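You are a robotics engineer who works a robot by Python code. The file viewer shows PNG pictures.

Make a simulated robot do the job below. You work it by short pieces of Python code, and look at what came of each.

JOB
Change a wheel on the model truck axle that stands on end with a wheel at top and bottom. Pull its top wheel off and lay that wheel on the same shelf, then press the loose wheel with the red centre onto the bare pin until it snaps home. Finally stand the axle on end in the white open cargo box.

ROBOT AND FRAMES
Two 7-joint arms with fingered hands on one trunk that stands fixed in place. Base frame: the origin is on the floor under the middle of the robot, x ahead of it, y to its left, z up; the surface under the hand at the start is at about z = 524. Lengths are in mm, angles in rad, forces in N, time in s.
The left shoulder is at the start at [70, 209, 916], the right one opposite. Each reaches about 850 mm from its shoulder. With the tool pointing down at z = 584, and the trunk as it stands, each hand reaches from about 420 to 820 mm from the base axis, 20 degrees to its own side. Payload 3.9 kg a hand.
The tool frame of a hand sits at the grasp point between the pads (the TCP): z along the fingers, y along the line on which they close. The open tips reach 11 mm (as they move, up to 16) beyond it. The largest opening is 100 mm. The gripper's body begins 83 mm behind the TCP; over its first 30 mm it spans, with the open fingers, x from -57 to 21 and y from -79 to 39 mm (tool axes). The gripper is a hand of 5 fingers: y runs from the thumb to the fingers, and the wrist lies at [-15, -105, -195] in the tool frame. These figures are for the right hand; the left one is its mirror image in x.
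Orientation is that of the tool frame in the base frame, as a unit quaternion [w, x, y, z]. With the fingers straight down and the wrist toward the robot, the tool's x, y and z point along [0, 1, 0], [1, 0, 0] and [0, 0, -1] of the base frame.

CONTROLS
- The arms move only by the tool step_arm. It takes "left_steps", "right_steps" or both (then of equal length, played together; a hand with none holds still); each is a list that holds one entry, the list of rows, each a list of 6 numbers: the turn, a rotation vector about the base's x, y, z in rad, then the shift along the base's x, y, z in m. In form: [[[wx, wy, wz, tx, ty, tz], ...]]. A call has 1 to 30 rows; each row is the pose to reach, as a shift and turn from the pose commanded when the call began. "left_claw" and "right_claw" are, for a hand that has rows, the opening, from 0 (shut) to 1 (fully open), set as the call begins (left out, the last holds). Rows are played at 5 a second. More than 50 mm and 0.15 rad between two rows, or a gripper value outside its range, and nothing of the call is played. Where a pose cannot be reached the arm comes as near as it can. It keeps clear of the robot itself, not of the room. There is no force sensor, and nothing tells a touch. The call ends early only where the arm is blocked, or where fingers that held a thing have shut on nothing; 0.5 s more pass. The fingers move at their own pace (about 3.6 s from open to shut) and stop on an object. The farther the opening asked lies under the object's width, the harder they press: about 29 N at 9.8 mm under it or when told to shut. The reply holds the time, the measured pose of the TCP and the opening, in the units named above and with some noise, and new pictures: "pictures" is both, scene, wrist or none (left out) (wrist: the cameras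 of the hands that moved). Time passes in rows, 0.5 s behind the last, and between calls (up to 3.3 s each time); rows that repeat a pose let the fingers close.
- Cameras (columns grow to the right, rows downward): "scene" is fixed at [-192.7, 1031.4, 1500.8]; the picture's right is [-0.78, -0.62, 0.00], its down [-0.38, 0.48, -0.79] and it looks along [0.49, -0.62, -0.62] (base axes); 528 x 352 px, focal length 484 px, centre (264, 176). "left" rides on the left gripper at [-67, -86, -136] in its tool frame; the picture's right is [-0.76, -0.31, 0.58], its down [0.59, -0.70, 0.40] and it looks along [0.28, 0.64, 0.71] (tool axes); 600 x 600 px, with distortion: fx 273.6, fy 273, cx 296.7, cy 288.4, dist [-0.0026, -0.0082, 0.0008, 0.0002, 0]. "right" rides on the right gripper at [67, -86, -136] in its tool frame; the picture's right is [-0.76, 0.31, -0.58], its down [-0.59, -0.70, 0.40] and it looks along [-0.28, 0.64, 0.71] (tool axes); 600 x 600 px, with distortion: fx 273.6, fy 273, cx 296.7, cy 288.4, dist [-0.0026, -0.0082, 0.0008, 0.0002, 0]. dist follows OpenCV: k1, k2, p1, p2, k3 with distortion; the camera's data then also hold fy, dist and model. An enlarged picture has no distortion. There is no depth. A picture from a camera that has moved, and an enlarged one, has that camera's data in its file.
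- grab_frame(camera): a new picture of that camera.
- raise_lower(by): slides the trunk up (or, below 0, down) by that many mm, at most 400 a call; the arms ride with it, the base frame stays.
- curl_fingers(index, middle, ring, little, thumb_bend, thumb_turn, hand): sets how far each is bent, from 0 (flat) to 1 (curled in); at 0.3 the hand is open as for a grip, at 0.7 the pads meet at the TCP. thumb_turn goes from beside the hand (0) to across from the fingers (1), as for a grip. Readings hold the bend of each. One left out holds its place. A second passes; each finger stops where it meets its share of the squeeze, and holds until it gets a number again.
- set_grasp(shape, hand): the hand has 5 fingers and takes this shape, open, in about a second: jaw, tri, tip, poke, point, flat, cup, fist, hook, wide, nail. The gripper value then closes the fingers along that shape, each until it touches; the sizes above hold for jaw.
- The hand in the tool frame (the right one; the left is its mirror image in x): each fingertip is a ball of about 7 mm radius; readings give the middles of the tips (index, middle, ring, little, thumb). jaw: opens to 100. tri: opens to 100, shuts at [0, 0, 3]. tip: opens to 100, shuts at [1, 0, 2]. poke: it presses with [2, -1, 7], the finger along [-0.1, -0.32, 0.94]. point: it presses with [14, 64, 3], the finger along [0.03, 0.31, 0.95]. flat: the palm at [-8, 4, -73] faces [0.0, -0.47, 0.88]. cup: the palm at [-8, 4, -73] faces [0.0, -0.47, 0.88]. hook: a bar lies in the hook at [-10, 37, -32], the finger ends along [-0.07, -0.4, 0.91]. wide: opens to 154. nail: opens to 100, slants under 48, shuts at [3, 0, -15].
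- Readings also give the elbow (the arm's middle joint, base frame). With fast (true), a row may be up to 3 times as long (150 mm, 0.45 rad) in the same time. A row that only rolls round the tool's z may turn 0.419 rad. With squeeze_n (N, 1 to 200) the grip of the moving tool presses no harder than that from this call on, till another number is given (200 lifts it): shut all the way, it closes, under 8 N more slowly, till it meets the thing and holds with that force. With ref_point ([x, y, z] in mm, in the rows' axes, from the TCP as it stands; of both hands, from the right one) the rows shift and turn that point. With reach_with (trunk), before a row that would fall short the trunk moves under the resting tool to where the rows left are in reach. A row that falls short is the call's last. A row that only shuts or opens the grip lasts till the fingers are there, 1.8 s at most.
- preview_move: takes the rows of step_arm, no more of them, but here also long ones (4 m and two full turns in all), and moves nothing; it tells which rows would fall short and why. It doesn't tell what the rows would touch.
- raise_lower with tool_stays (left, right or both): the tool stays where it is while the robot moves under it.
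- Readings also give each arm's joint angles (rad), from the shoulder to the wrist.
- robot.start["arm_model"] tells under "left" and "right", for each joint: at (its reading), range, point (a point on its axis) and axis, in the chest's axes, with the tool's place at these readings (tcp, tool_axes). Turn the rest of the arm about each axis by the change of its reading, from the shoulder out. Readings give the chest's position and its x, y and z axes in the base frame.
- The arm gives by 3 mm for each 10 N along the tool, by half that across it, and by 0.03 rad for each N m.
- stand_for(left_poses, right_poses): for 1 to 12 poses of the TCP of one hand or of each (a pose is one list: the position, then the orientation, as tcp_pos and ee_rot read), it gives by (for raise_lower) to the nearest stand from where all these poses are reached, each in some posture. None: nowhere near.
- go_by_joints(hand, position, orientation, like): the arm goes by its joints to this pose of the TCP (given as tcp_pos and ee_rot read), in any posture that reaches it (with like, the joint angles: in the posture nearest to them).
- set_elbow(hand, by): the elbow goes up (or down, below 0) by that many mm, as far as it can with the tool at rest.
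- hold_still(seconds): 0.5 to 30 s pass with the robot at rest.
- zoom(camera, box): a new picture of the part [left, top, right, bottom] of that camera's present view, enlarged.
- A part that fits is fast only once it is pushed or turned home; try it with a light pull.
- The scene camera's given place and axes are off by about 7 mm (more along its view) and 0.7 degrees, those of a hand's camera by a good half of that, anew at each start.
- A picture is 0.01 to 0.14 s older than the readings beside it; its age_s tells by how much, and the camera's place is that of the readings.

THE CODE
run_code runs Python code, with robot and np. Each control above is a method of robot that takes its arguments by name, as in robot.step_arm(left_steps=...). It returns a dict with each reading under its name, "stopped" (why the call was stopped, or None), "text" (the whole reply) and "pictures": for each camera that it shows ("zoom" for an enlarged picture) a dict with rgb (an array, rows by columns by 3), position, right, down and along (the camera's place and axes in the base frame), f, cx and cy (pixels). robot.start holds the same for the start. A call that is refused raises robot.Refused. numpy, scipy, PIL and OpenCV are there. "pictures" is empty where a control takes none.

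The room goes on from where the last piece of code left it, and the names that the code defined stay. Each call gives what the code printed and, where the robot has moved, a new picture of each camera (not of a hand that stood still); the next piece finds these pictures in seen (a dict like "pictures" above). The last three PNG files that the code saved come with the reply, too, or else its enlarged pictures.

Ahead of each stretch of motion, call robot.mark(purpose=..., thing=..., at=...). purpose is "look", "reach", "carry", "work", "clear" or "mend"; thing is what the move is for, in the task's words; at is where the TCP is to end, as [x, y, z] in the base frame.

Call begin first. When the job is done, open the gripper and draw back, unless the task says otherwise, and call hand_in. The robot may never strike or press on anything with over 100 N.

Request:
begin()

```text
The code runs in /workdir/runs/start0.
clock: 0.0
left_tcp_pos: [424.4, 433.8, 989.1]
left_ee_rot: [0.0, 0.571, 0.821, 0.0]
left_gripper_width: 99.5
left_shape: jaw
left_bend: [0.3, 0.3, 0.3, 0.3, 0.3, 0.98]
left_fingertips: [[-5.4, 55.7, -0.1], [11.0, 57.0, 3.1], [27.8, 58.4, 0.1], [42.6, 53.8, -21.3], [0.4, -57.7, 3.2]]
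left_joint angles: [2.96, -0.368, -0.984, 1.88, 1.134, -1.166, -0.506]
left_elbow: [135.4, 128.7, 1186.0]
right_tcp_pos: [564.1, 0.4, 777.0]
right_ee_rot: [0.0, 0.571, 0.821, 0.0]
right_gripper_width: 99.5
right_shape: jaw
right_bend: [0.3, 0.3, 0.3, 0.3, 0.3, 0.98]
right_fingertips: [[6.5, 54.5, 0.1], [-11.2, 57.0, 4.3], [-28.6, 56.9, 0.6], [-42.4, 53.0, -21.0], [0.4, -58.5, 3.0]]
right_joint angles: [2.335, 0.412, 0.862, 1.81, 1.417, 0.82, -2.344]
right_elbow: [279.5, -303.4, 1090.1]
trunk travel left (down, up): [-558.0, 282.0]
chest position: [-0.1, -0.1, 916.3]
chest axes: [[1.0, 0.0, 0.0], [0.0, 1.0, 0.0], [0.0, 0.0, 1.0]]
at 0 s; pictures: scene, right, left
```

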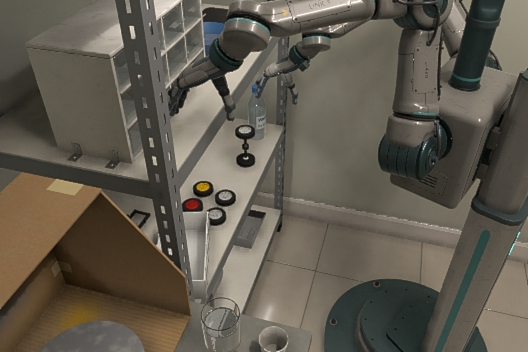

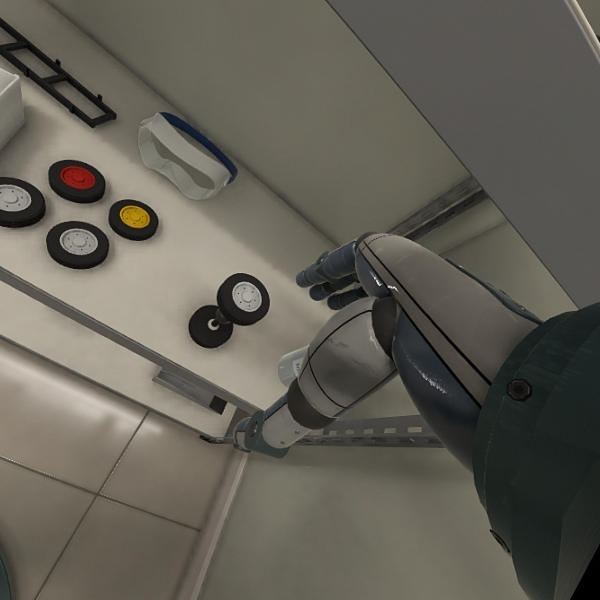

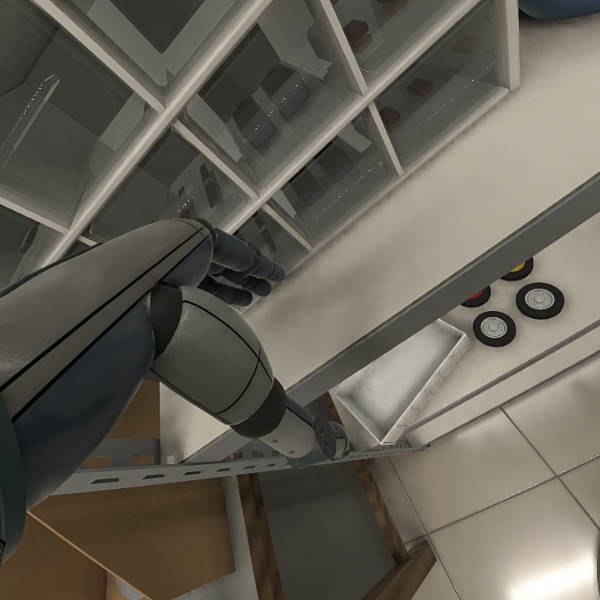

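```python
import json
from PIL import Image
s=robot.start
print(s.keys())
for k,v in s['pictures'].items():
    print(k,{a:(b if a!='rgb' else b.shape) for a,b in v.items()})
print(s['arm_model'])
z=robot.zoom(camera='scene',box=[150,70,330,320])
print(z.keys(), z['text'])
print({a:(b if a!='rgb' else b.shape) for a,b in z['pictures']['zoom'].items()})
z2=robot.zoom(camera='right',box=[160,240,300,380])
z3=robot.zoom(camera='right',box=[0,120,180,300])
```

```text
dict_keys(['stopped', 'text', 'clock', 'left_tcp_pos', 'left_ee_rot', 'left_gripper_width', 'left_shape', 'left_bend', 'left_fingertips', 'left_joint angles', 'left_elbow', 'right_tcp_pos', 'right_ee_rot', 'right_gripper_width', 'right_shape', 'right_bend', 'right_fingertips', 'right_joint angles', 'right_elbow', 'trunk travel left (down, up)', 'chest position', 'chest axes', 'pictures', 'arm_model'])
scene {'position': array([-192.7, 1031.4, 1500.8]), 'right': array([-0.7834, -0.6215,  0.    ]), 'down': array([-0.384 ,  0.4841, -0.7863]), 'along': array([ 0.4887, -0.6159, -0.6179]), 'f': 483.6, 'cx': 264.0, 'cy': 176.0, 'age_s': 0.117, 'rgb': (352, 528, 3)}
right {'position': array([460. ,  34.3, 913.3]), 'right': array([ 0.5517, -0.6025,  0.5767]), 'down': array([-0.4546, -0.7969, -0.3978]), 'along': array([ 0.6993, -0.0427, -0.7135]), 'f': 273.6, 'cx': 296.7, 'cy': 288.4, 'fy': 273.0, 'dist': array([-0.0026, -0.0082,  0.0008,  0.0002,  0.    ]), 'model': 'radial', 'age_s': 0.018, 'rgb': (600, 600, 3)}
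left {'position': array([ 368.4,  341.3, 1124.1]), 'right': array([-0.0249, -0.8166, -0.5767]), 'down': array([-0.8642,  0.3076, -0.3983]), 'along': array([ 0.5026,  0.4884, -0.7133]), 'f': 273.6, 'cx': 296.7, 'cy': 288.4, 'fy': 273.0, 'dist': array([-0.0026, -0.0082,  0.0008,  0.0002,  0.    ]), 'model': 'radial', 'age_s': 0.029, 'rgb': (600, 600, 3)}
{'left': {'at': [2.96008, -0.36792, -0.98402, 1.87937, 1.13411, -1.1664, -0.50684], 'range': [[-1.15192, 2.96706], [-0.40143, 2.56563], [-2.56563, 2.56563], [0.03491, 2.51327], [-2.86234, 2.86234], [-2.86234, 2.86234], [-3.00197, 3.00197]], 'point': [[70.0, 139.5, 0.0], [70.0, 208.7, 0.0], [84.6, 177.6, 79.3], [136.3, 128.2, 270.2], [202.4, 216.6, 287.9], [321.4, 411.2, 266.5], [352.4, 422.7, 222.6]], 'axis': [[0.0, -1.0, 0.0], [-0.9836, 0.0, 0.1806], [-0.1685, 0.3596, -0.9178], [-0.7831, 0.5166, 0.3462], [-0.5192, -0.8495, 0.0933], [0.2957, -0.6979, 0.6523], [-0.5642, -0.2092, 0.7987]], 'slides': [False, False, False, False, False, False, False], 'tcp': [425.2, 433.7, 71.5], 'tool_axes': [[-0.3476, 0.9376, 0.0001], [0.9376, 0.3476, -0.0001], [-0.0001, 0.0, -1.0]]}, 'right': {'at': [2.3356, 0.41277, 0.86272, 1.80938, 1.41773, 0.82118, -2.34433], 'range': [[-1.15192, 2.96706], [-0.40143, 2.56563], [-2.56563, 2.56563], [0.03491, 2.51327], [-2.86234, 2.86234], [-2.86234, 2.86234], [-3.00197, 3.00197]], 'point': [[70.0, -139.5, 0.0], [70.0, -208.7, 0.0], [127.1, -243.4, 54.8], [280.3, -303.7, 175.1], [357.4, -227.2, 148.4], [470.8, -50.6, 56.6], [501.8, -39.1, 12.6]], 'axis': [[0.0, -1.0, 0.0], [0.6924, 0.0, -0.7215], [0.6609, -0.4011, 0.6343], [-0.3378, 0.5957, 0.7287], [0.495, 0.771, -0.4008], [-0.393, 0.4998, -0.7719], [0.5636, 0.21, -0.7989]], 'slides': [False, False, False, False, False, False, False], 'tcp': [564.1, 0.2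, -138.4], 'tool_axes': [[-0.3485, 0.9373, 0.0006], [0.9373, 0.3485, -0.0005], [-0.0006, 0.0004, -1.0]]}}
dict_keys(['stopped', 'text', '1.41 times; it has an f, cx and cy of its own', 'pictures']) 1.41 times; it has an f, cx and cy of its own
{'position': array([-192.7, 1031.4, 1500.8]), 'right': array([-0.7834, -0.6215,  0.    ]), 'down': array([-0.384 ,  0.4841, -0.7863]), 'along': array([ 0.4887, -0.6159, -0.6179]), 'f': 680.8, 'cx': 297.8, 'cy': 149.2, 'age_s': 0.117, 'rgb': (352, 528, 3)}
at 0 s; pictures: 002_zoom.png, 003_zoom.png, 004_zoom.png
```

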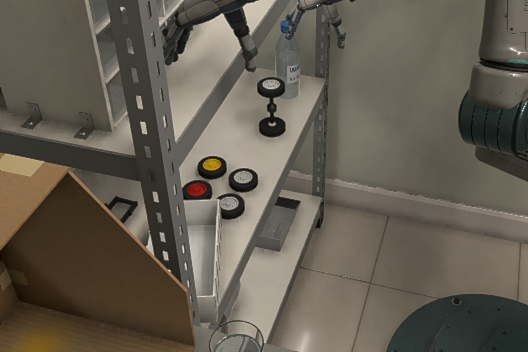

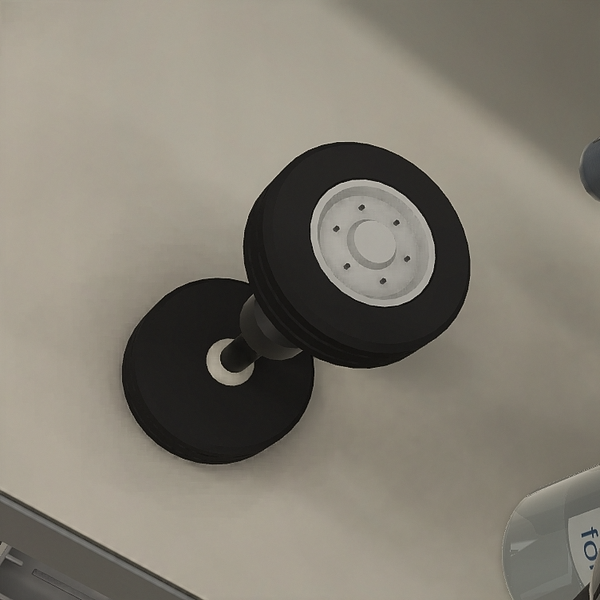

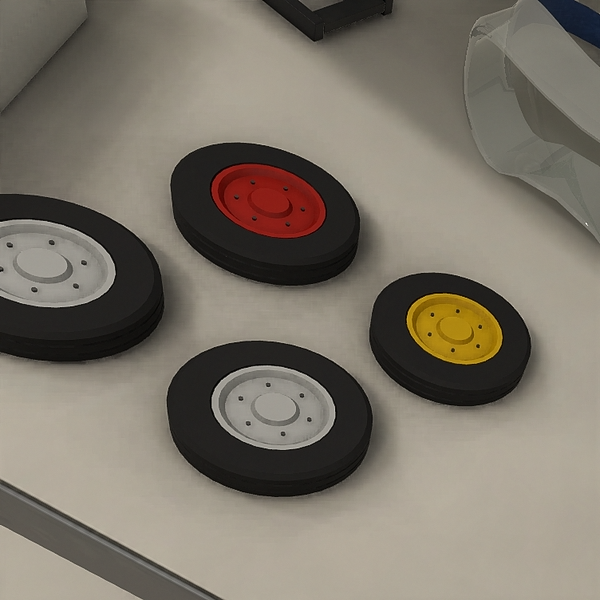

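```python
import cv2
from scipy.spatial.transform import Rotation as Rot
def ray(p,u,v):
    fy=p.get('fy',p['f'])
    if 'dist' in p and p['dist'] is not None:
        K=np.array([[p['f'],0,p['cx']],[0,fy,p['cy']],[0,0,1]])
        x,y=cv2.undistortPoints(np.array([[[u,v]]],float),K,np.array(p['dist']))[0,0]
    else:
        x,y=(u-p['cx'])/p['f'],(v-p['cy'])/fy
    d=x*p['right']+y*p['down']+p['along']
    return np.array(p['position'],float),d/np.linalg.norm(d)
def onz(p,u,v,z):
    o,d=ray(p,u,v); return o+d*(z-o[2])/d[2]
def proj(p,X):
    X=np.atleast_2d(X)-p['position']
    c=np.stack([X@p['right'],X@p['down'],X@p['along']],1)
    x,y=c[:,0]/c[:,2],c[:,1]/c[:,2]
    if 'dist' in p and p['dist'] is not None:
        k1,k2,p1,p2,k3=p['dist']; r2=x*x+y*y
        g=1+k1*r2+k2*r2*r2
        x,y=x*g+2*p1*x*y+p2*(r2+2*x*x), y*g+p1*(r2+2*y*y)+2*p2*x*y
    return np.stack([p['f']*x+p['cx'],p.get('fy',p['f'])*y+p['cy']],1)
def tri(*rays):
    A=np.zeros((3,3));b=np.zeros(3)
    for o,d in rays:
        M=np.eye(3)-np.outer(d,d);A+=M;b+=M@o
    X=np.linalg.solve(A,b)
    return X,[np.linalg.norm(np.cross(X-o,d)) for o,d in rays]
np.set_printoptions(precision=2,suppress=True)
R_ax=z2['pictures']['zoom'];R_wh=z3['pictures']['zoom']
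S_ax=robot.zoom(camera='scene',box=[200,115,290,175])['pictures']['zoom']
S_wh=robot.zoom(camera='scene',box=[163,172,253,232])['pictures']['zoom']
L_bx=robot.zoom(camera='left',box=[320,220,580,480])['pictures']['zoom']
```

```text
at 0 s; pictures: 005_zoom.png, 006_zoom.png, 007_zoom.png
```

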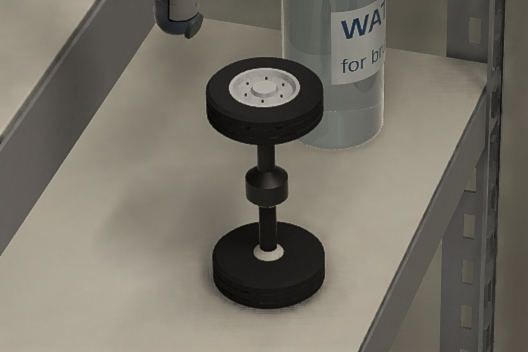

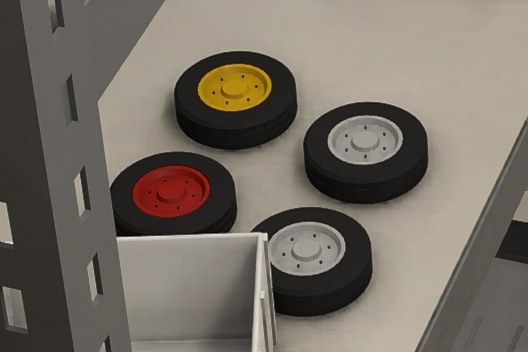

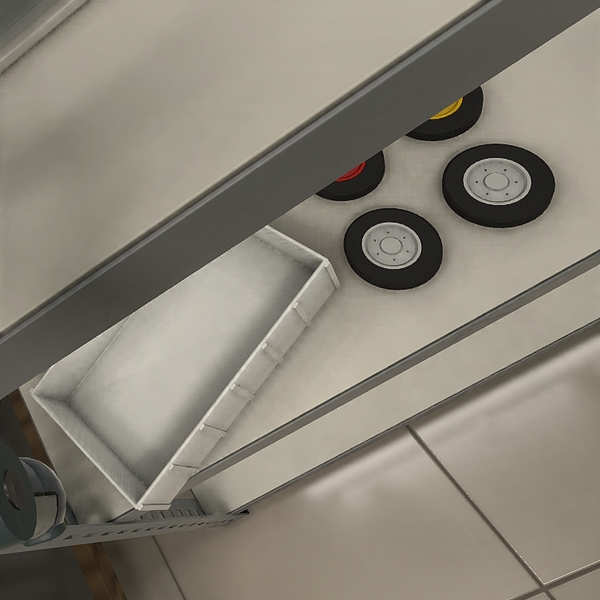

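```python
P0=s['pictures']
print('axle top hub',tri(ray(S_ax,264.5,86),ray(R_ax,376,241)))
print('axle bot ring',tri(ray(S_ax,268.5,251),ray(R_ax,230,362)))
print('red',tri(ray(S_wh,171,189.5),ray(R_wh,269,199)))
print('yellow',tri(ray(S_wh,234.5,86),ray(R_wh,456,327)))
print('grey1',tri(ray(S_wh,365,138.5),ray(R_wh,276,406),ray(L_bx,496,181)))
print('grey2',tri(ray(S_wh,306,246.5),ray(R_wh,42,261),ray(L_bx,391,245)))
print('grey1 RL',tri(ray(R_wh,276,406),ray(L_bx,496,181)))
print('grey2 RL',tri(ray(R_wh,42,261),ray(L_bx,391,245)))
print('box corner',tri(ray(S_wh,265,234),ray(L_bx,328,260)))
for uv in [(0,268),(120,340),(240,398)]:
    print('front edge R',onz(P0['right'],*uv,524))
for uv in [(600,254),(400,357),(200,467)]:
    print('front edge L',onz(L_bx,*uv,524))
for uv in [(487,85),(362,352)]:
    print('front edge S',onz(S_ax,*uv,524))
for k in P0: Image.fromarray(P0[k]['rgb']).resize((P0[k]['rgb'].shape[1]*2,P0[k]['rgb'].shape[0]*2),Image.LANCZOS).save(f'big_{k}.png')
```

```text
axle top hub (array([652.05,  49.83, 661.58]), [np.float64(11.2462971168652), np.float64(11.246297116865072)])
axle bot ring (array([650.49,  51.22, 555.26]), [np.float64(10.562016253372075), np.float64(10.562016253371878)])
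red (array([631.24, 320.93, 545.99]), [np.float64(10.914079764466024), np.float64(10.914079764466189)])
yellow (array([662.31, 242.97, 547.12]), [np.float64(11.051736811594694), np.float64(11.051736811594424)])
grey1 (array([579.47, 232.51, 547.56]), [np.float64(11.175336148523503), np.float64(8.877529446688863), np.float64(4.150241874306652)])
grey2 (array([548.38, 310.66, 546.37]), [np.float64(11.07982535470392), np.float64(8.738997783336178), np.float64(4.547510587697488)])
grey1 RL (array([578.09, 232.85, 534.9 ]), [np.float64(2.2411746442206524), np.float64(2.241174644220459)])
grey2 RL (array([546.44, 312.64, 533.52]), [np.float64(1.9718095924946089), np.float64(1.971809592494871)])
box corner (array([528.39, 359.43, 608.92]), [np.float64(5.041215256983453), np.float64(5.041215256983323)])
front edge R [497.25 235.87 524.  ]
front edge R [545.72 100.22 524.  ]
front edge R [617.8 -58.9 524. ]
front edge L [515.64 198.45 524.  ]
front edge L [464.93 335.09 524.  ]
front edge L [398.25 501.77 524.  ]
front edge S [ 698.7  -205.94  524.  ]
front edge S [589.08  58.27 524.  ]
at 0 s; pictures: big_scene.png, big_right.png, big_left.png
```

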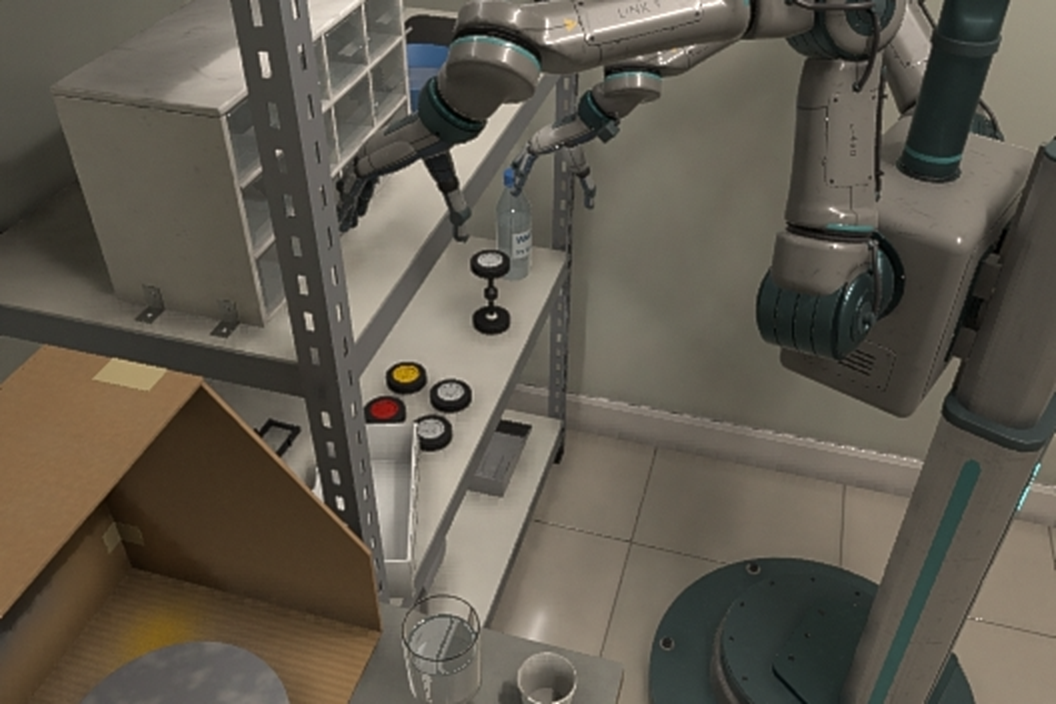

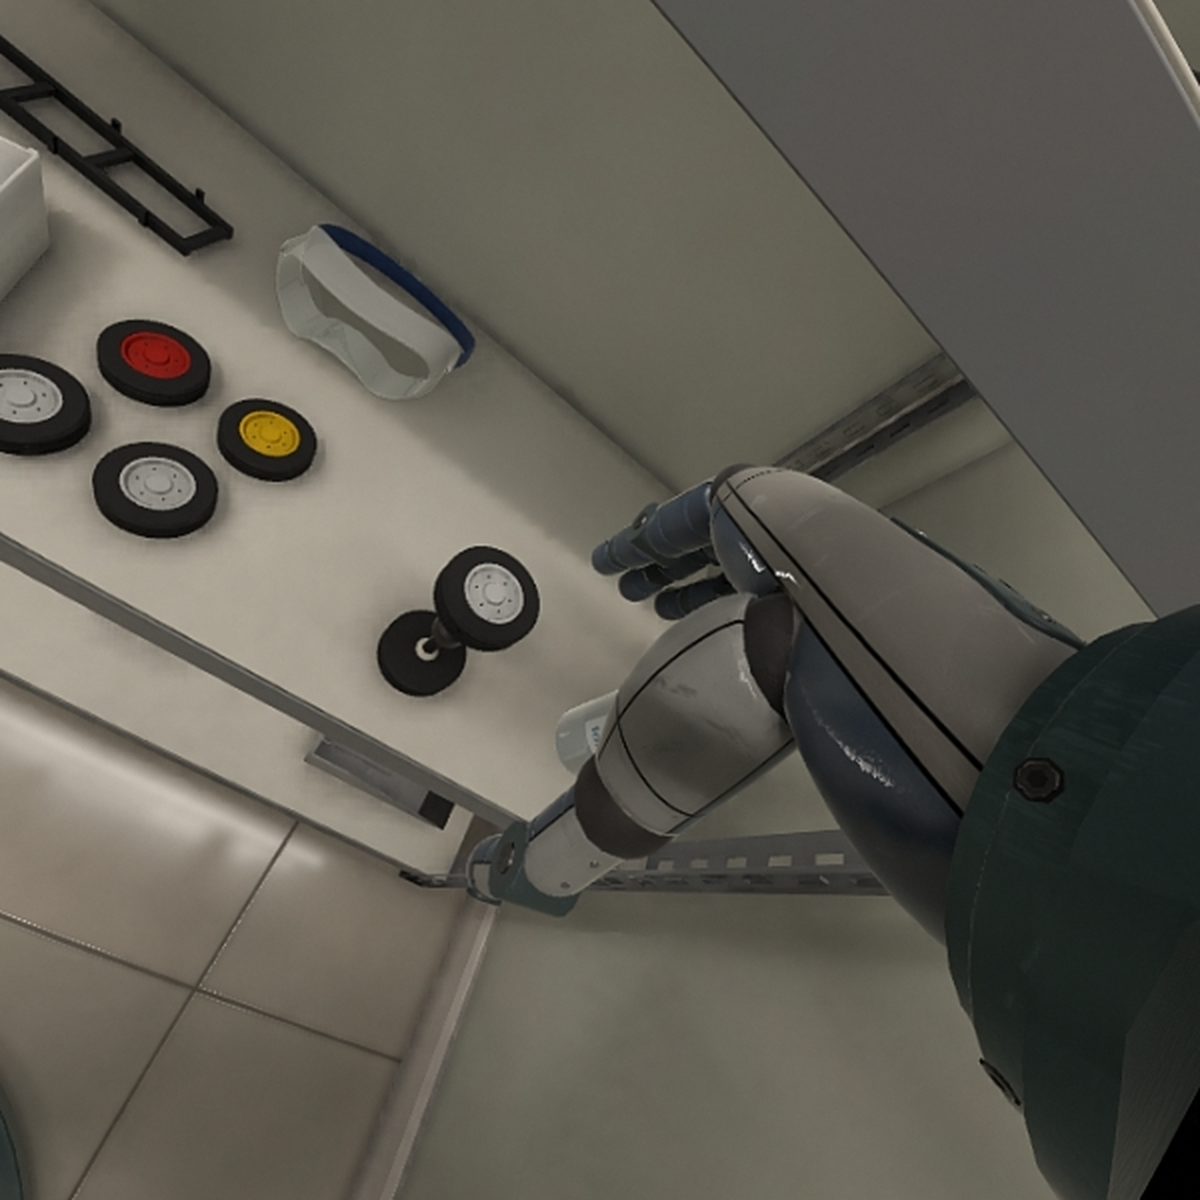

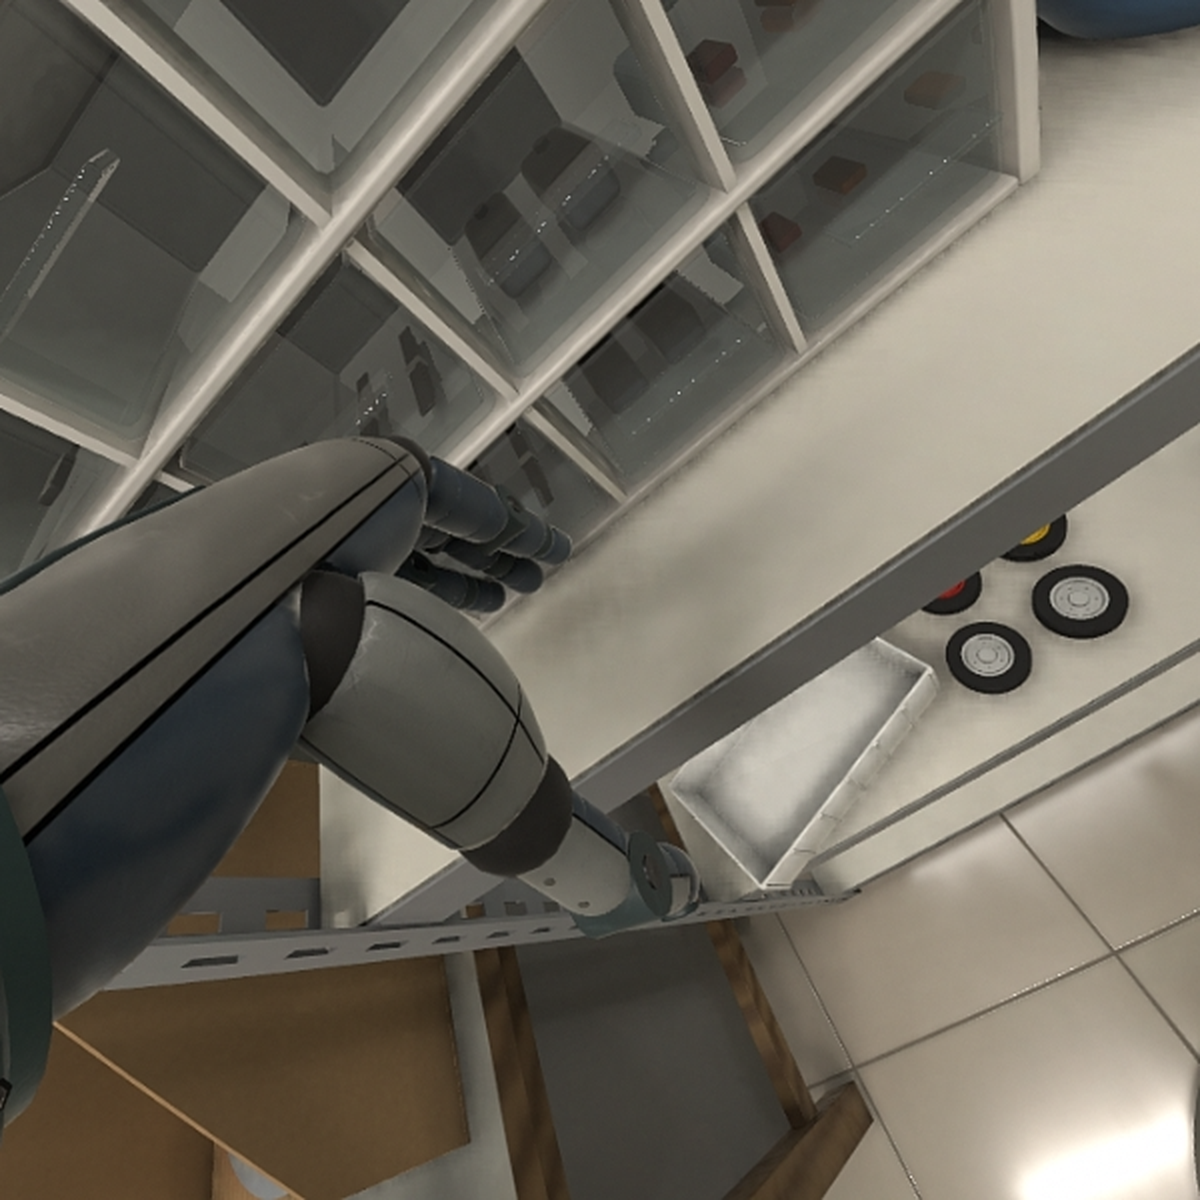

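```python
ang=np.arctan2(0.348,0.9375); N=np.array([np.cos(ang),np.sin(ang),0]);T=np.array([-np.sin(ang),np.cos(ang),0]);U=np.array([0,0,1.])
SH=np.stack([N,T,U])
def sh(X): return np.asarray(X)@SH.T
def ush(X): return np.asarray(X,float)@SH
def onn(p,u,v,n):
    o,d=ray(p,u,v); return o+d*(n-o@N)/(d@N)
print(np.degrees(ang))
for n0 in (545,550):
  print('n0',n0)
  for uv in [(326,0),(578,308),(565,0),(599,58)]: print('R lip',sh(onn(P0['right'],*uv,n0)))
  for uv in [(599,175),(290,391),(599,209),(320,394)]: print('L lip',sh(onn(P0['left'],*uv,n0)))
print('axle',sh([652,50,660]),'red',sh([631,321,546]))
for uv in [(328,260),(139,509),(32,392)]: print('box top L',sh(onz(L_bx,*uv,595)))
for uv in [(339,286),(168,507),(66,402)]: print('box bot L',sh(onz(L_bx,*uv,524)))
print('bottle',sh(onz(S_ax,333,125,524)))
print('back edge',sh(onz(P0['right'],45,0,524)),sh(onz(P0['right'],340,245,524)))
print('goggles',sh(onz(P0['right'],145,167,524)),sh(onz(P0['right'],195,199,524)))
R_f=robot.zoom(camera='right',box=[280,220,400,340])['pictures']['zoom']
R_t=robot.zoom(camera='right',box=[210,370,330,490])['pictures']['zoom']
S_h=robot.zoom(camera='scene',box=[150,0,360,140])['pictures']['zoom']
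```

```text
20.364925877380955
n0 545
R lip [ 545.   -108.9   897.39]
R lip [ 545.   -252.43  897.41]
R lip [ 545.   -151.78  932.34]
R lip [ 545.   -167.99  932.41]
L lip [545.    79.73 961.29]
L lip [545.   301.71 945.62]
L lip [545.    72.41 924.61]
L lip [545.   296.95 908.13]
n0 550
R lip [ 550.   -107.97  896.61]
R lip [ 550.   -258.55  896.63]
R lip [ 550.   -152.95  933.27]
R lip [ 550.   -169.96  933.35]
L lip [550.    72.8  951.23]
L lip [550.   308.5  934.58]
L lip [550.    65.03 912.27]
L lip [550.   303.46 894.78]
axle [ 628.65 -180.02  660.  ] red [703.27  81.35 546.  ]
box top L [619.4  151.02 595.  ]
box top L [531.76 373.03 595.  ]
box top L [649.37 417.85 595.  ]
box bot L [617.94 152.5  524.  ]
box bot L [532.7  373.01 524.  ]
box bot L [648.64 418.46 524.  ]
bottle [ 661.58 -362.42  524.  ]
back edge [971.4  388.88 524.  ] [1001.31 -343.51  524.  ]
goggles [799.34  54.46 524.  ] [812.68 -34.32 524.  ]
at 0 s; pictures: 008_zoom.png, 009_zoom.png, 010_zoom.png
```

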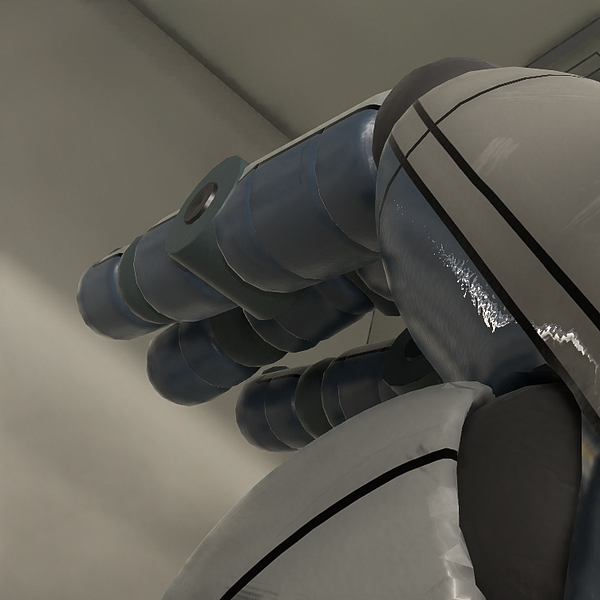

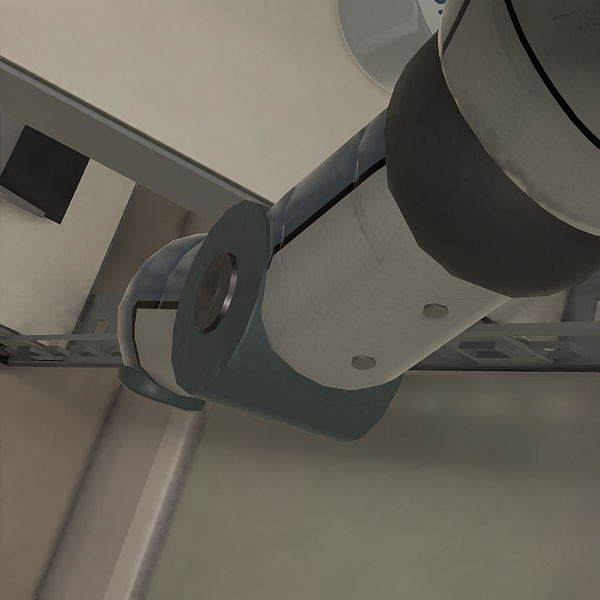

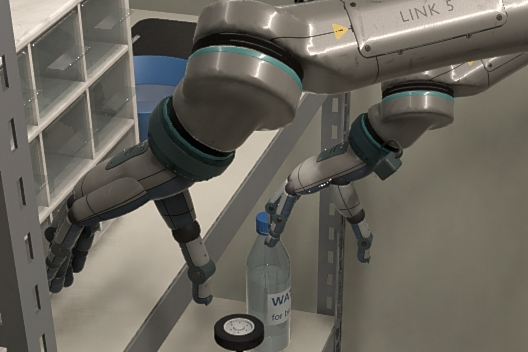

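```python
def q2R(q): return Rot.from_quat([q[1],q[2],q[3],q[0]]).as_matrix()
def R2q(R): q=Rot.from_matrix(R).as_quat(); return [q[3],q[0],q[1],q[2]]
def tips(r,h): return np.array(r[h+'_tcp_pos'])+np.array(r[h+'_fingertips'])@q2R(r[h+'_ee_rot']).T
AM=s['arm_model']
def fk(h,q,chest=(0,0,916.)):
    m=AM[h];R=np.eye(3);t=np.zeros(3);pts=[];axs=[]
    for i in range(7):
        p=np.array(m['point'][i]);a=np.array(m['axis'][i]);a=a/np.linalg.norm(a)
        pts.append(R@p+t+chest);axs.append(R@a)
        Ri=Rot.from_rotvec(a*(q[i]-m['at'][i])).as_matrix()
        t=t+R@(p-Ri@p);R=R@Ri
    return R@np.array(m['tcp'])+t+chest,R@np.array(m['tool_axes']).T,np.array(pts),np.array(axs)
def ball(img,p,X,r,col=(0,255,0)):
    uv=proj(p,X)[0];d=(X-p['position'])@p['along']
    cv2.circle(img,(int(uv[0]*16),int(uv[1]*16)),int(p['f']*r/d*16),col,1,cv2.LINE_AA,4)
def circ(c,r,n=90,ax=None):
    a=np.linspace(0,2*np.pi,n); e1=np.array([1.,0,0]);e2=np.array([0,1.,0])
    if ax is not None:
        ax=np.array(ax)/np.linalg.norm(ax); e1=np.cross([0,1,0],ax);e1/=np.linalg.norm(e1);e2=np.cross(ax,e1)
    return np.array(c)+r*(np.outer(np.cos(a),e1)+np.outer(np.sin(a),e2))
def poly(img,p,X,col=(0,255,0)):
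    cv2.polylines(img,[np.round(proj(p,X)*16).astype(np.int32)],False,col,1,cv2.LINE_AA,4)
im=R_f['rgb'].copy()
for X in tips(s,'right'): ball(im,R_f,X,7)
L_f=robot.zoom(camera='left',box=[190,210,310,330])['pictures']['zoom']
im2=L_f['rgb'].copy()
for X in tips(s,'left'): ball(im2,L_f,X,7)
Image.fromarray(np.hstack([im,im2])).save('a.png')
im=S_h['rgb'].copy()
for h in ('left','right'):
    for X in tips(s,h): ball(im,S_h,X,7)
    p,R,pts,ax=fk(h,s[h+'_joint angles'])
    ball(im,S_h,pts[5],50,(255,0,0));ball(im,S_h,pts[6],40,(255,255,0));poly(im,S_h,pts[3:])
Image.fromarray(im).resize((1056,704),Image.LANCZOS).save('b.png')
```

```text
at 0 s; pictures: a.png, b.png
```

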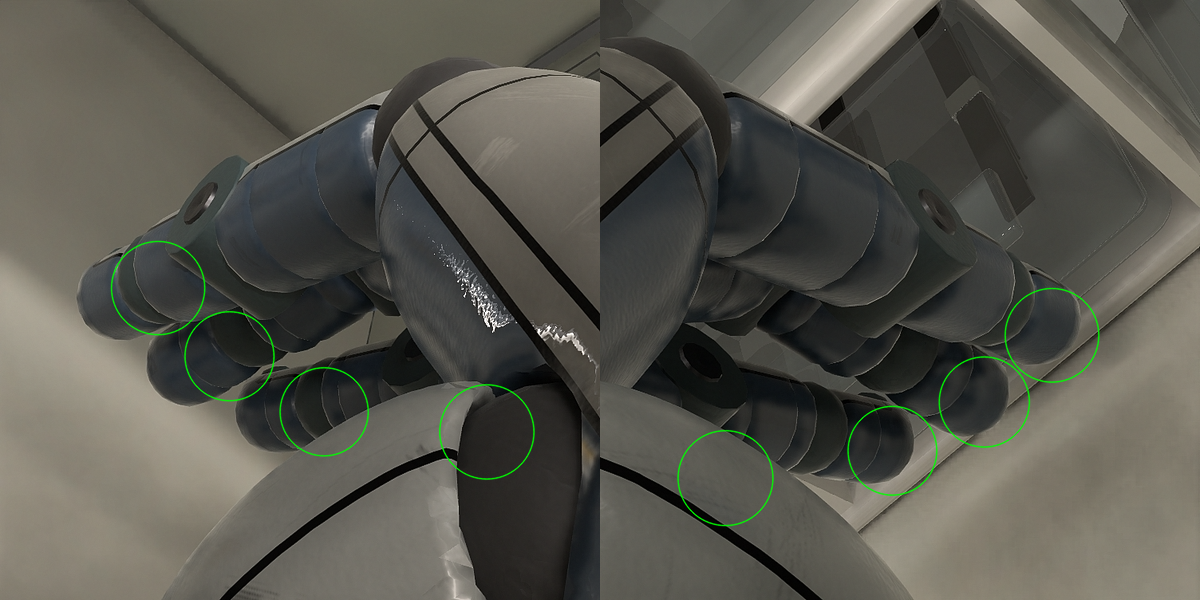

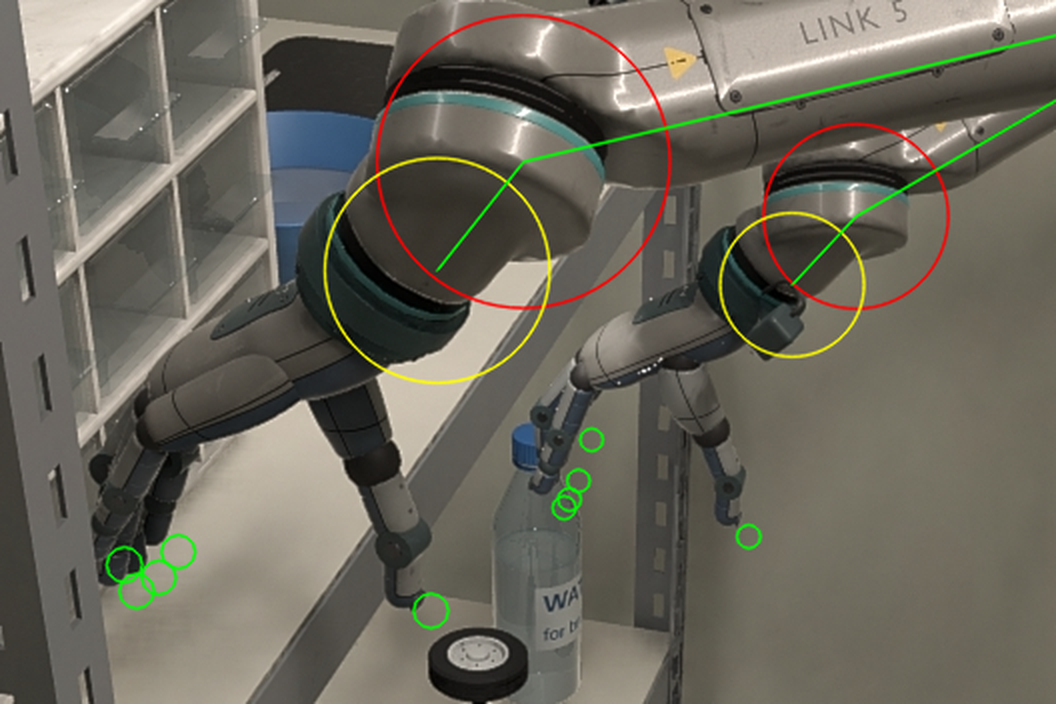

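```python
from scipy.optimize import least_squares
from scipy import ndimage as ndi
def hub(p,u,v,th=None,n=24):
    g=p['rgb'].astype(np.float32).max(2)
    g=cv2.resize(g,None,fx=4,fy=4,interpolation=cv2.INTER_CUBIC)
    c=g[int(v*4),int(u*4)]
    th=th or (c+30)/2
    lab,_=ndi.label(ndi.binary_fill_holes(g>th) if False else g>th)
    dark,_=ndi.label(g<=th)
    # the tyre = biggest dark component enclosing the point
    best=None
    for k in np.argsort(-np.bincount(dark.ravel())[1:])[:15]+1:
        m=dark==k
        f=ndi.binary_fill_holes(m)
        if f[int(v*4),int(u*4)]:
            l2,_=ndi.label(f&~m); best=l2==l2[int(v*4),int(u*4)];break
    cs,_=cv2.findContours(best.astype(np.uint8),cv2.RETR_EXTERNAL,cv2.CHAIN_APPROX_NONE)
    c=max(cs,key=len)[:,0,:].astype(np.float32)
    hull=cv2.convexHull(c)[:,0,:]
    (x,y),(a,b),t=cv2.fitEllipse((hull+0.5)/4)
    t=np.radians(t);w=np.linspace(0,2*np.pi,n,endpoint=False)
    E=np.stack([x+a/2*np.cos(w)*np.cos(t)-b/2*np.sin(w)*np.sin(t),y+a/2*np.cos(w)*np.sin(t)+b/2*np.sin(w)*np.cos(t)],1)
    print('ell',round(x,1),round(y,1),round(a,1),round(b,1))
    return E
HO=[] # (cam,pic,name,pts)
for cam,p,nm,uv in [('scene',S_ax,'top',(264,86)),('right',R_ax,'top',(376,241)),('scene',S_wh,'red',(171,189)),('right',R_wh,'red',(269,199)),('scene',S_wh,'yel',(234,86)),('right',R_wh,'yel',(456,327)),('scene',S_wh,'g1',(365,138)),('right',R_wh,'g1',(276,406)),('left',L_bx,'g1',(496,181)),('left',L_bx,'g2',(391,245))]:
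    try: HO.append((cam,p,nm,hub(p,*uv)))
    except Exception as e: print(nm,cam,e)
S_r=robot.zoom(camera='scene',box=[230,60,320,120])['pictures']['zoom']
S_l=robot.zoom(camera='scene',box=[158,70,248,130])['pictures']['zoom']
R_bx=robot.zoom(camera='right',box=[0,50,120,170])['pictures']['zoom']
```

```text
ell 264.4 87.6 39.7 71.3
ell 372.8 243.2 113.2 137.9
ell 171.3 191.6 51.1 77.5
ell 268.5 201.0 68.2 117.6
ell 234.8 87.6 47.3 74.2
ell 454.6 328.9 66.7 99.1
ell 365.2 140.0 49.6 75.5
ell 273.5 407.7 83.3 125.0
ell 497.2 181.5 47.4 68.2
ell 391.7 245.7 46.7 60.1
at 0 s; pictures: 012_zoom.png, 013_zoom.png, 014_zoom.png
```

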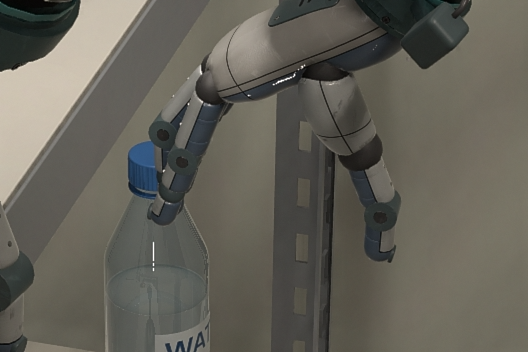

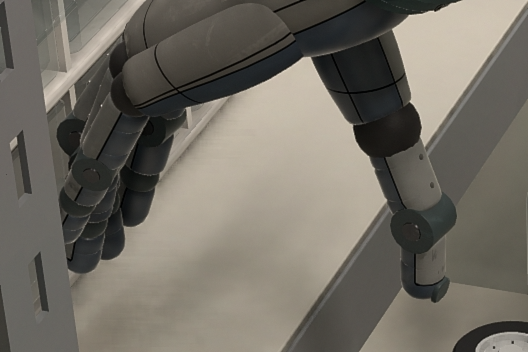

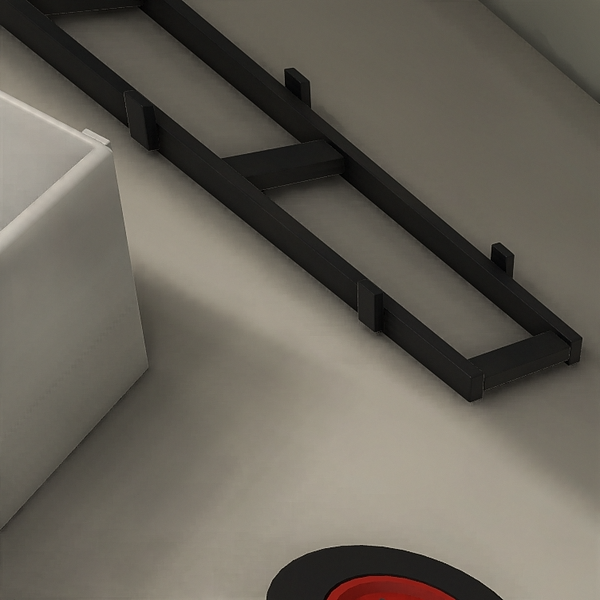

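```python
CAL={'scene':np.zeros(6),'left':np.zeros(6),'right':np.zeros(6)}
def cor(p,c):
    if isinstance(c,str): c=CAL[c]
    A=np.stack([p['right'],p['down'],p['along']],1)
    B=A@Rot.from_rotvec(c[3:]/1000).as_matrix()
    q=dict(p);q['position']=p['position']+A@c[:3];q['right'],q['down'],q['along']=B.T
    return q
NOM=np.array([[6,55.7,0],[-11,57,3.7],[-28,57.8,0.2],[-42.7,53.6,-21],[0,-58,3]])
def ntips(r,h): return np.array(r[h+'_tcp_pos'])+(NOM*([-1,1,1] if h=='left' else [1,1,1]))@q2R(r[h+'_ee_rot']).T
tr,tl=ntips(s,'right'),ntips(s,'left')
PO=[('right',R_f,tr[0],(120,297),.7),('right',R_f,tr[1],(189,364),.7),('right',R_f,tr[2],(277,411),.7),
    ('left',L_f,tl[0],(436,321),.7),('left',L_f,tl[1],(367,391),.7),('left',L_f,tl[2],(272,442),.7),
    ('scene',S_r,tr[4],(379,247),1.5),('scene',S_r,tr[0],(164,211),1.5),('scene',S_l,tl[4],(423,278),1.5),('scene',S_l,tl[0],(134,207),1e3),('scene',S_l,tl[2],(82,254),3)]
def ba(HO,PO,X0,groups,extra=None):
    names=list(X0)
    def un(x):
        C={k:x[6*i:6*i+6] for i,k in enumerate(CAL)}
        X={k:x[19+3*i:22+3*i] for i,k in enumerate(names)}
        return C,x[18],X
    def res(x):
        C,rh,X=un(x);r=[]
        r+=list(C['scene']/[5,5,8,8,8,8])+list(C['left']/[2.7,2.7,4,4.5,4.5,4.5])+list(C['right']/[2.7,2.7,4,4.5,4.5,4.5])
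        for cam,p,P,uv,sg in PO:
            q=cor(p,C[cam]);d=(P-q['position'])@q['along']
            r+=list((proj(q,P)[0]-uv)*d/q['f']/sg)
        for cam,p,nm,E in HO:
            q=cor(p,C[cam]);W=np.array([onz(q,*e,X[nm][2]) for e in E])[:,:2]
            A=np.c_[2*W,np.ones(len(W))];sol=np.linalg.lstsq(A,(W**2).sum(1),rcond=None)[0]
            rr=np.sqrt(sol[2]+sol[:2]@sol[:2])
            r+=list((sol[:2]-X[nm][:2])/0.7)+[(rr-rh)/0.2]
        for g in groups:
            for k in g[1:]: r.append((X[k][2]-X[g[0]][2])/0.2)
        if extra: r+=extra(C,rh,X)
        return np.array(r)
    x0=np.r_[np.concatenate(list(CAL.values())),19,np.concatenate([X0[k] for k in names])]
    o=least_squares(res,x0);sd=np.sqrt(np.diag(np.linalg.inv(o.jac.T@o.jac)))
    print('cost',o.cost,'res',o.fun)
    return un(o.x),un(sd)
X0={'top':[652,50,660],'red':[631,321,546],'yel':[662,243,546],'g1':[579,232,546],'g2':[548,311,546]}
(C,rh,X),(sC,srh,sX)=ba(HO,PO,X0,[['red','yel','g1','g2']])
CAL.update(C);print(C,rh);[print(k,X[k],sh(X[k]),sX[k]) for k in X]
def wheel(im,p,c,R=32,H=21,col=(0,255,0)):
    poly(im,p,circ(c,rh),(0,255,255));poly(im,p,circ(c,R),col);poly(im,p,circ(np.array(c)-[0,0,H],R),col)
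ims=[]
for cam,p in [('right',R_ax),('right',R_wh),('scene',S_ax),('scene',S_wh)]:
    im=(255*(p['rgb']/255.)**0.6).astype(np.uint8)
    for k in X: wheel(im,cor(p,cam),X[k])
    wheel(im,cor(p,cam),np.r_[X['top'][:2],X['red'][2]])
    ims.append(im)
Image.fromarray(np.hstack(ims[:2])).save('a.png');Image.fromarray(np.hstack(ims[2:])).resize((1584,528)).save('b.png')
```

```text
cost 8.545748758663358 res [ 1.23 -0.35  0.29 -1.24  0.48 -0.04  0.91  0.6   0.19 -0.12  0.45 -0.27
  2.03 -0.49 -1.91  0.27  0.6   0.13  0.26 -0.2  -0.19 -0.25  0.42  0.14
 -0.1  -0.08  0.06  0.13  0.2   0.18  0.4  -0.18 -0.24  0.35  0.85 -0.55
 -0.   -0.    0.01 -0.   -0.19 -0.12  0.55  0.19  0.12 -0.55  0.09 -0.15
 -0.05 -0.09  0.15 -0.52 -0.05  0.01  0.45  0.05 -0.01 -0.3  -0.05  0.03
  0.35  0.11 -0.1  -0.38 -0.06  0.08  0.26  0.    0.    0.19 -0.01 -0.04
  0.01]
{'scene': array([ 6.15, -1.73,  2.31, -9.95,  3.84, -0.35]), 'left': array([ 2.45,  1.63,  0.76, -0.56,  2.  , -1.2 ]), 'right': array([ 5.47, -1.33, -7.63,  1.21,  2.68,  0.57])} 19.328193556737563
top [651.02  46.   651.47] [ 626.34 -183.43  651.47] [1.66 0.93 1.83]
red [625.97 322.05 540.69] [698.91  84.08 540.69] [2.01 1.47 2.31]
yel [657.67 243.16 540.69] [701.19  -0.9  540.69] [1.99 1.28 2.31]
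g1 [575.99 231.81 540.68] [620.65  16.88 540.68] [1.72 1.22 2.3 ]
g2 [543.87 311.01 540.69] [618.11 102.31 540.69] [1.77 1.4  2.32]
at 0 s; pictures: a.png, b.png
```

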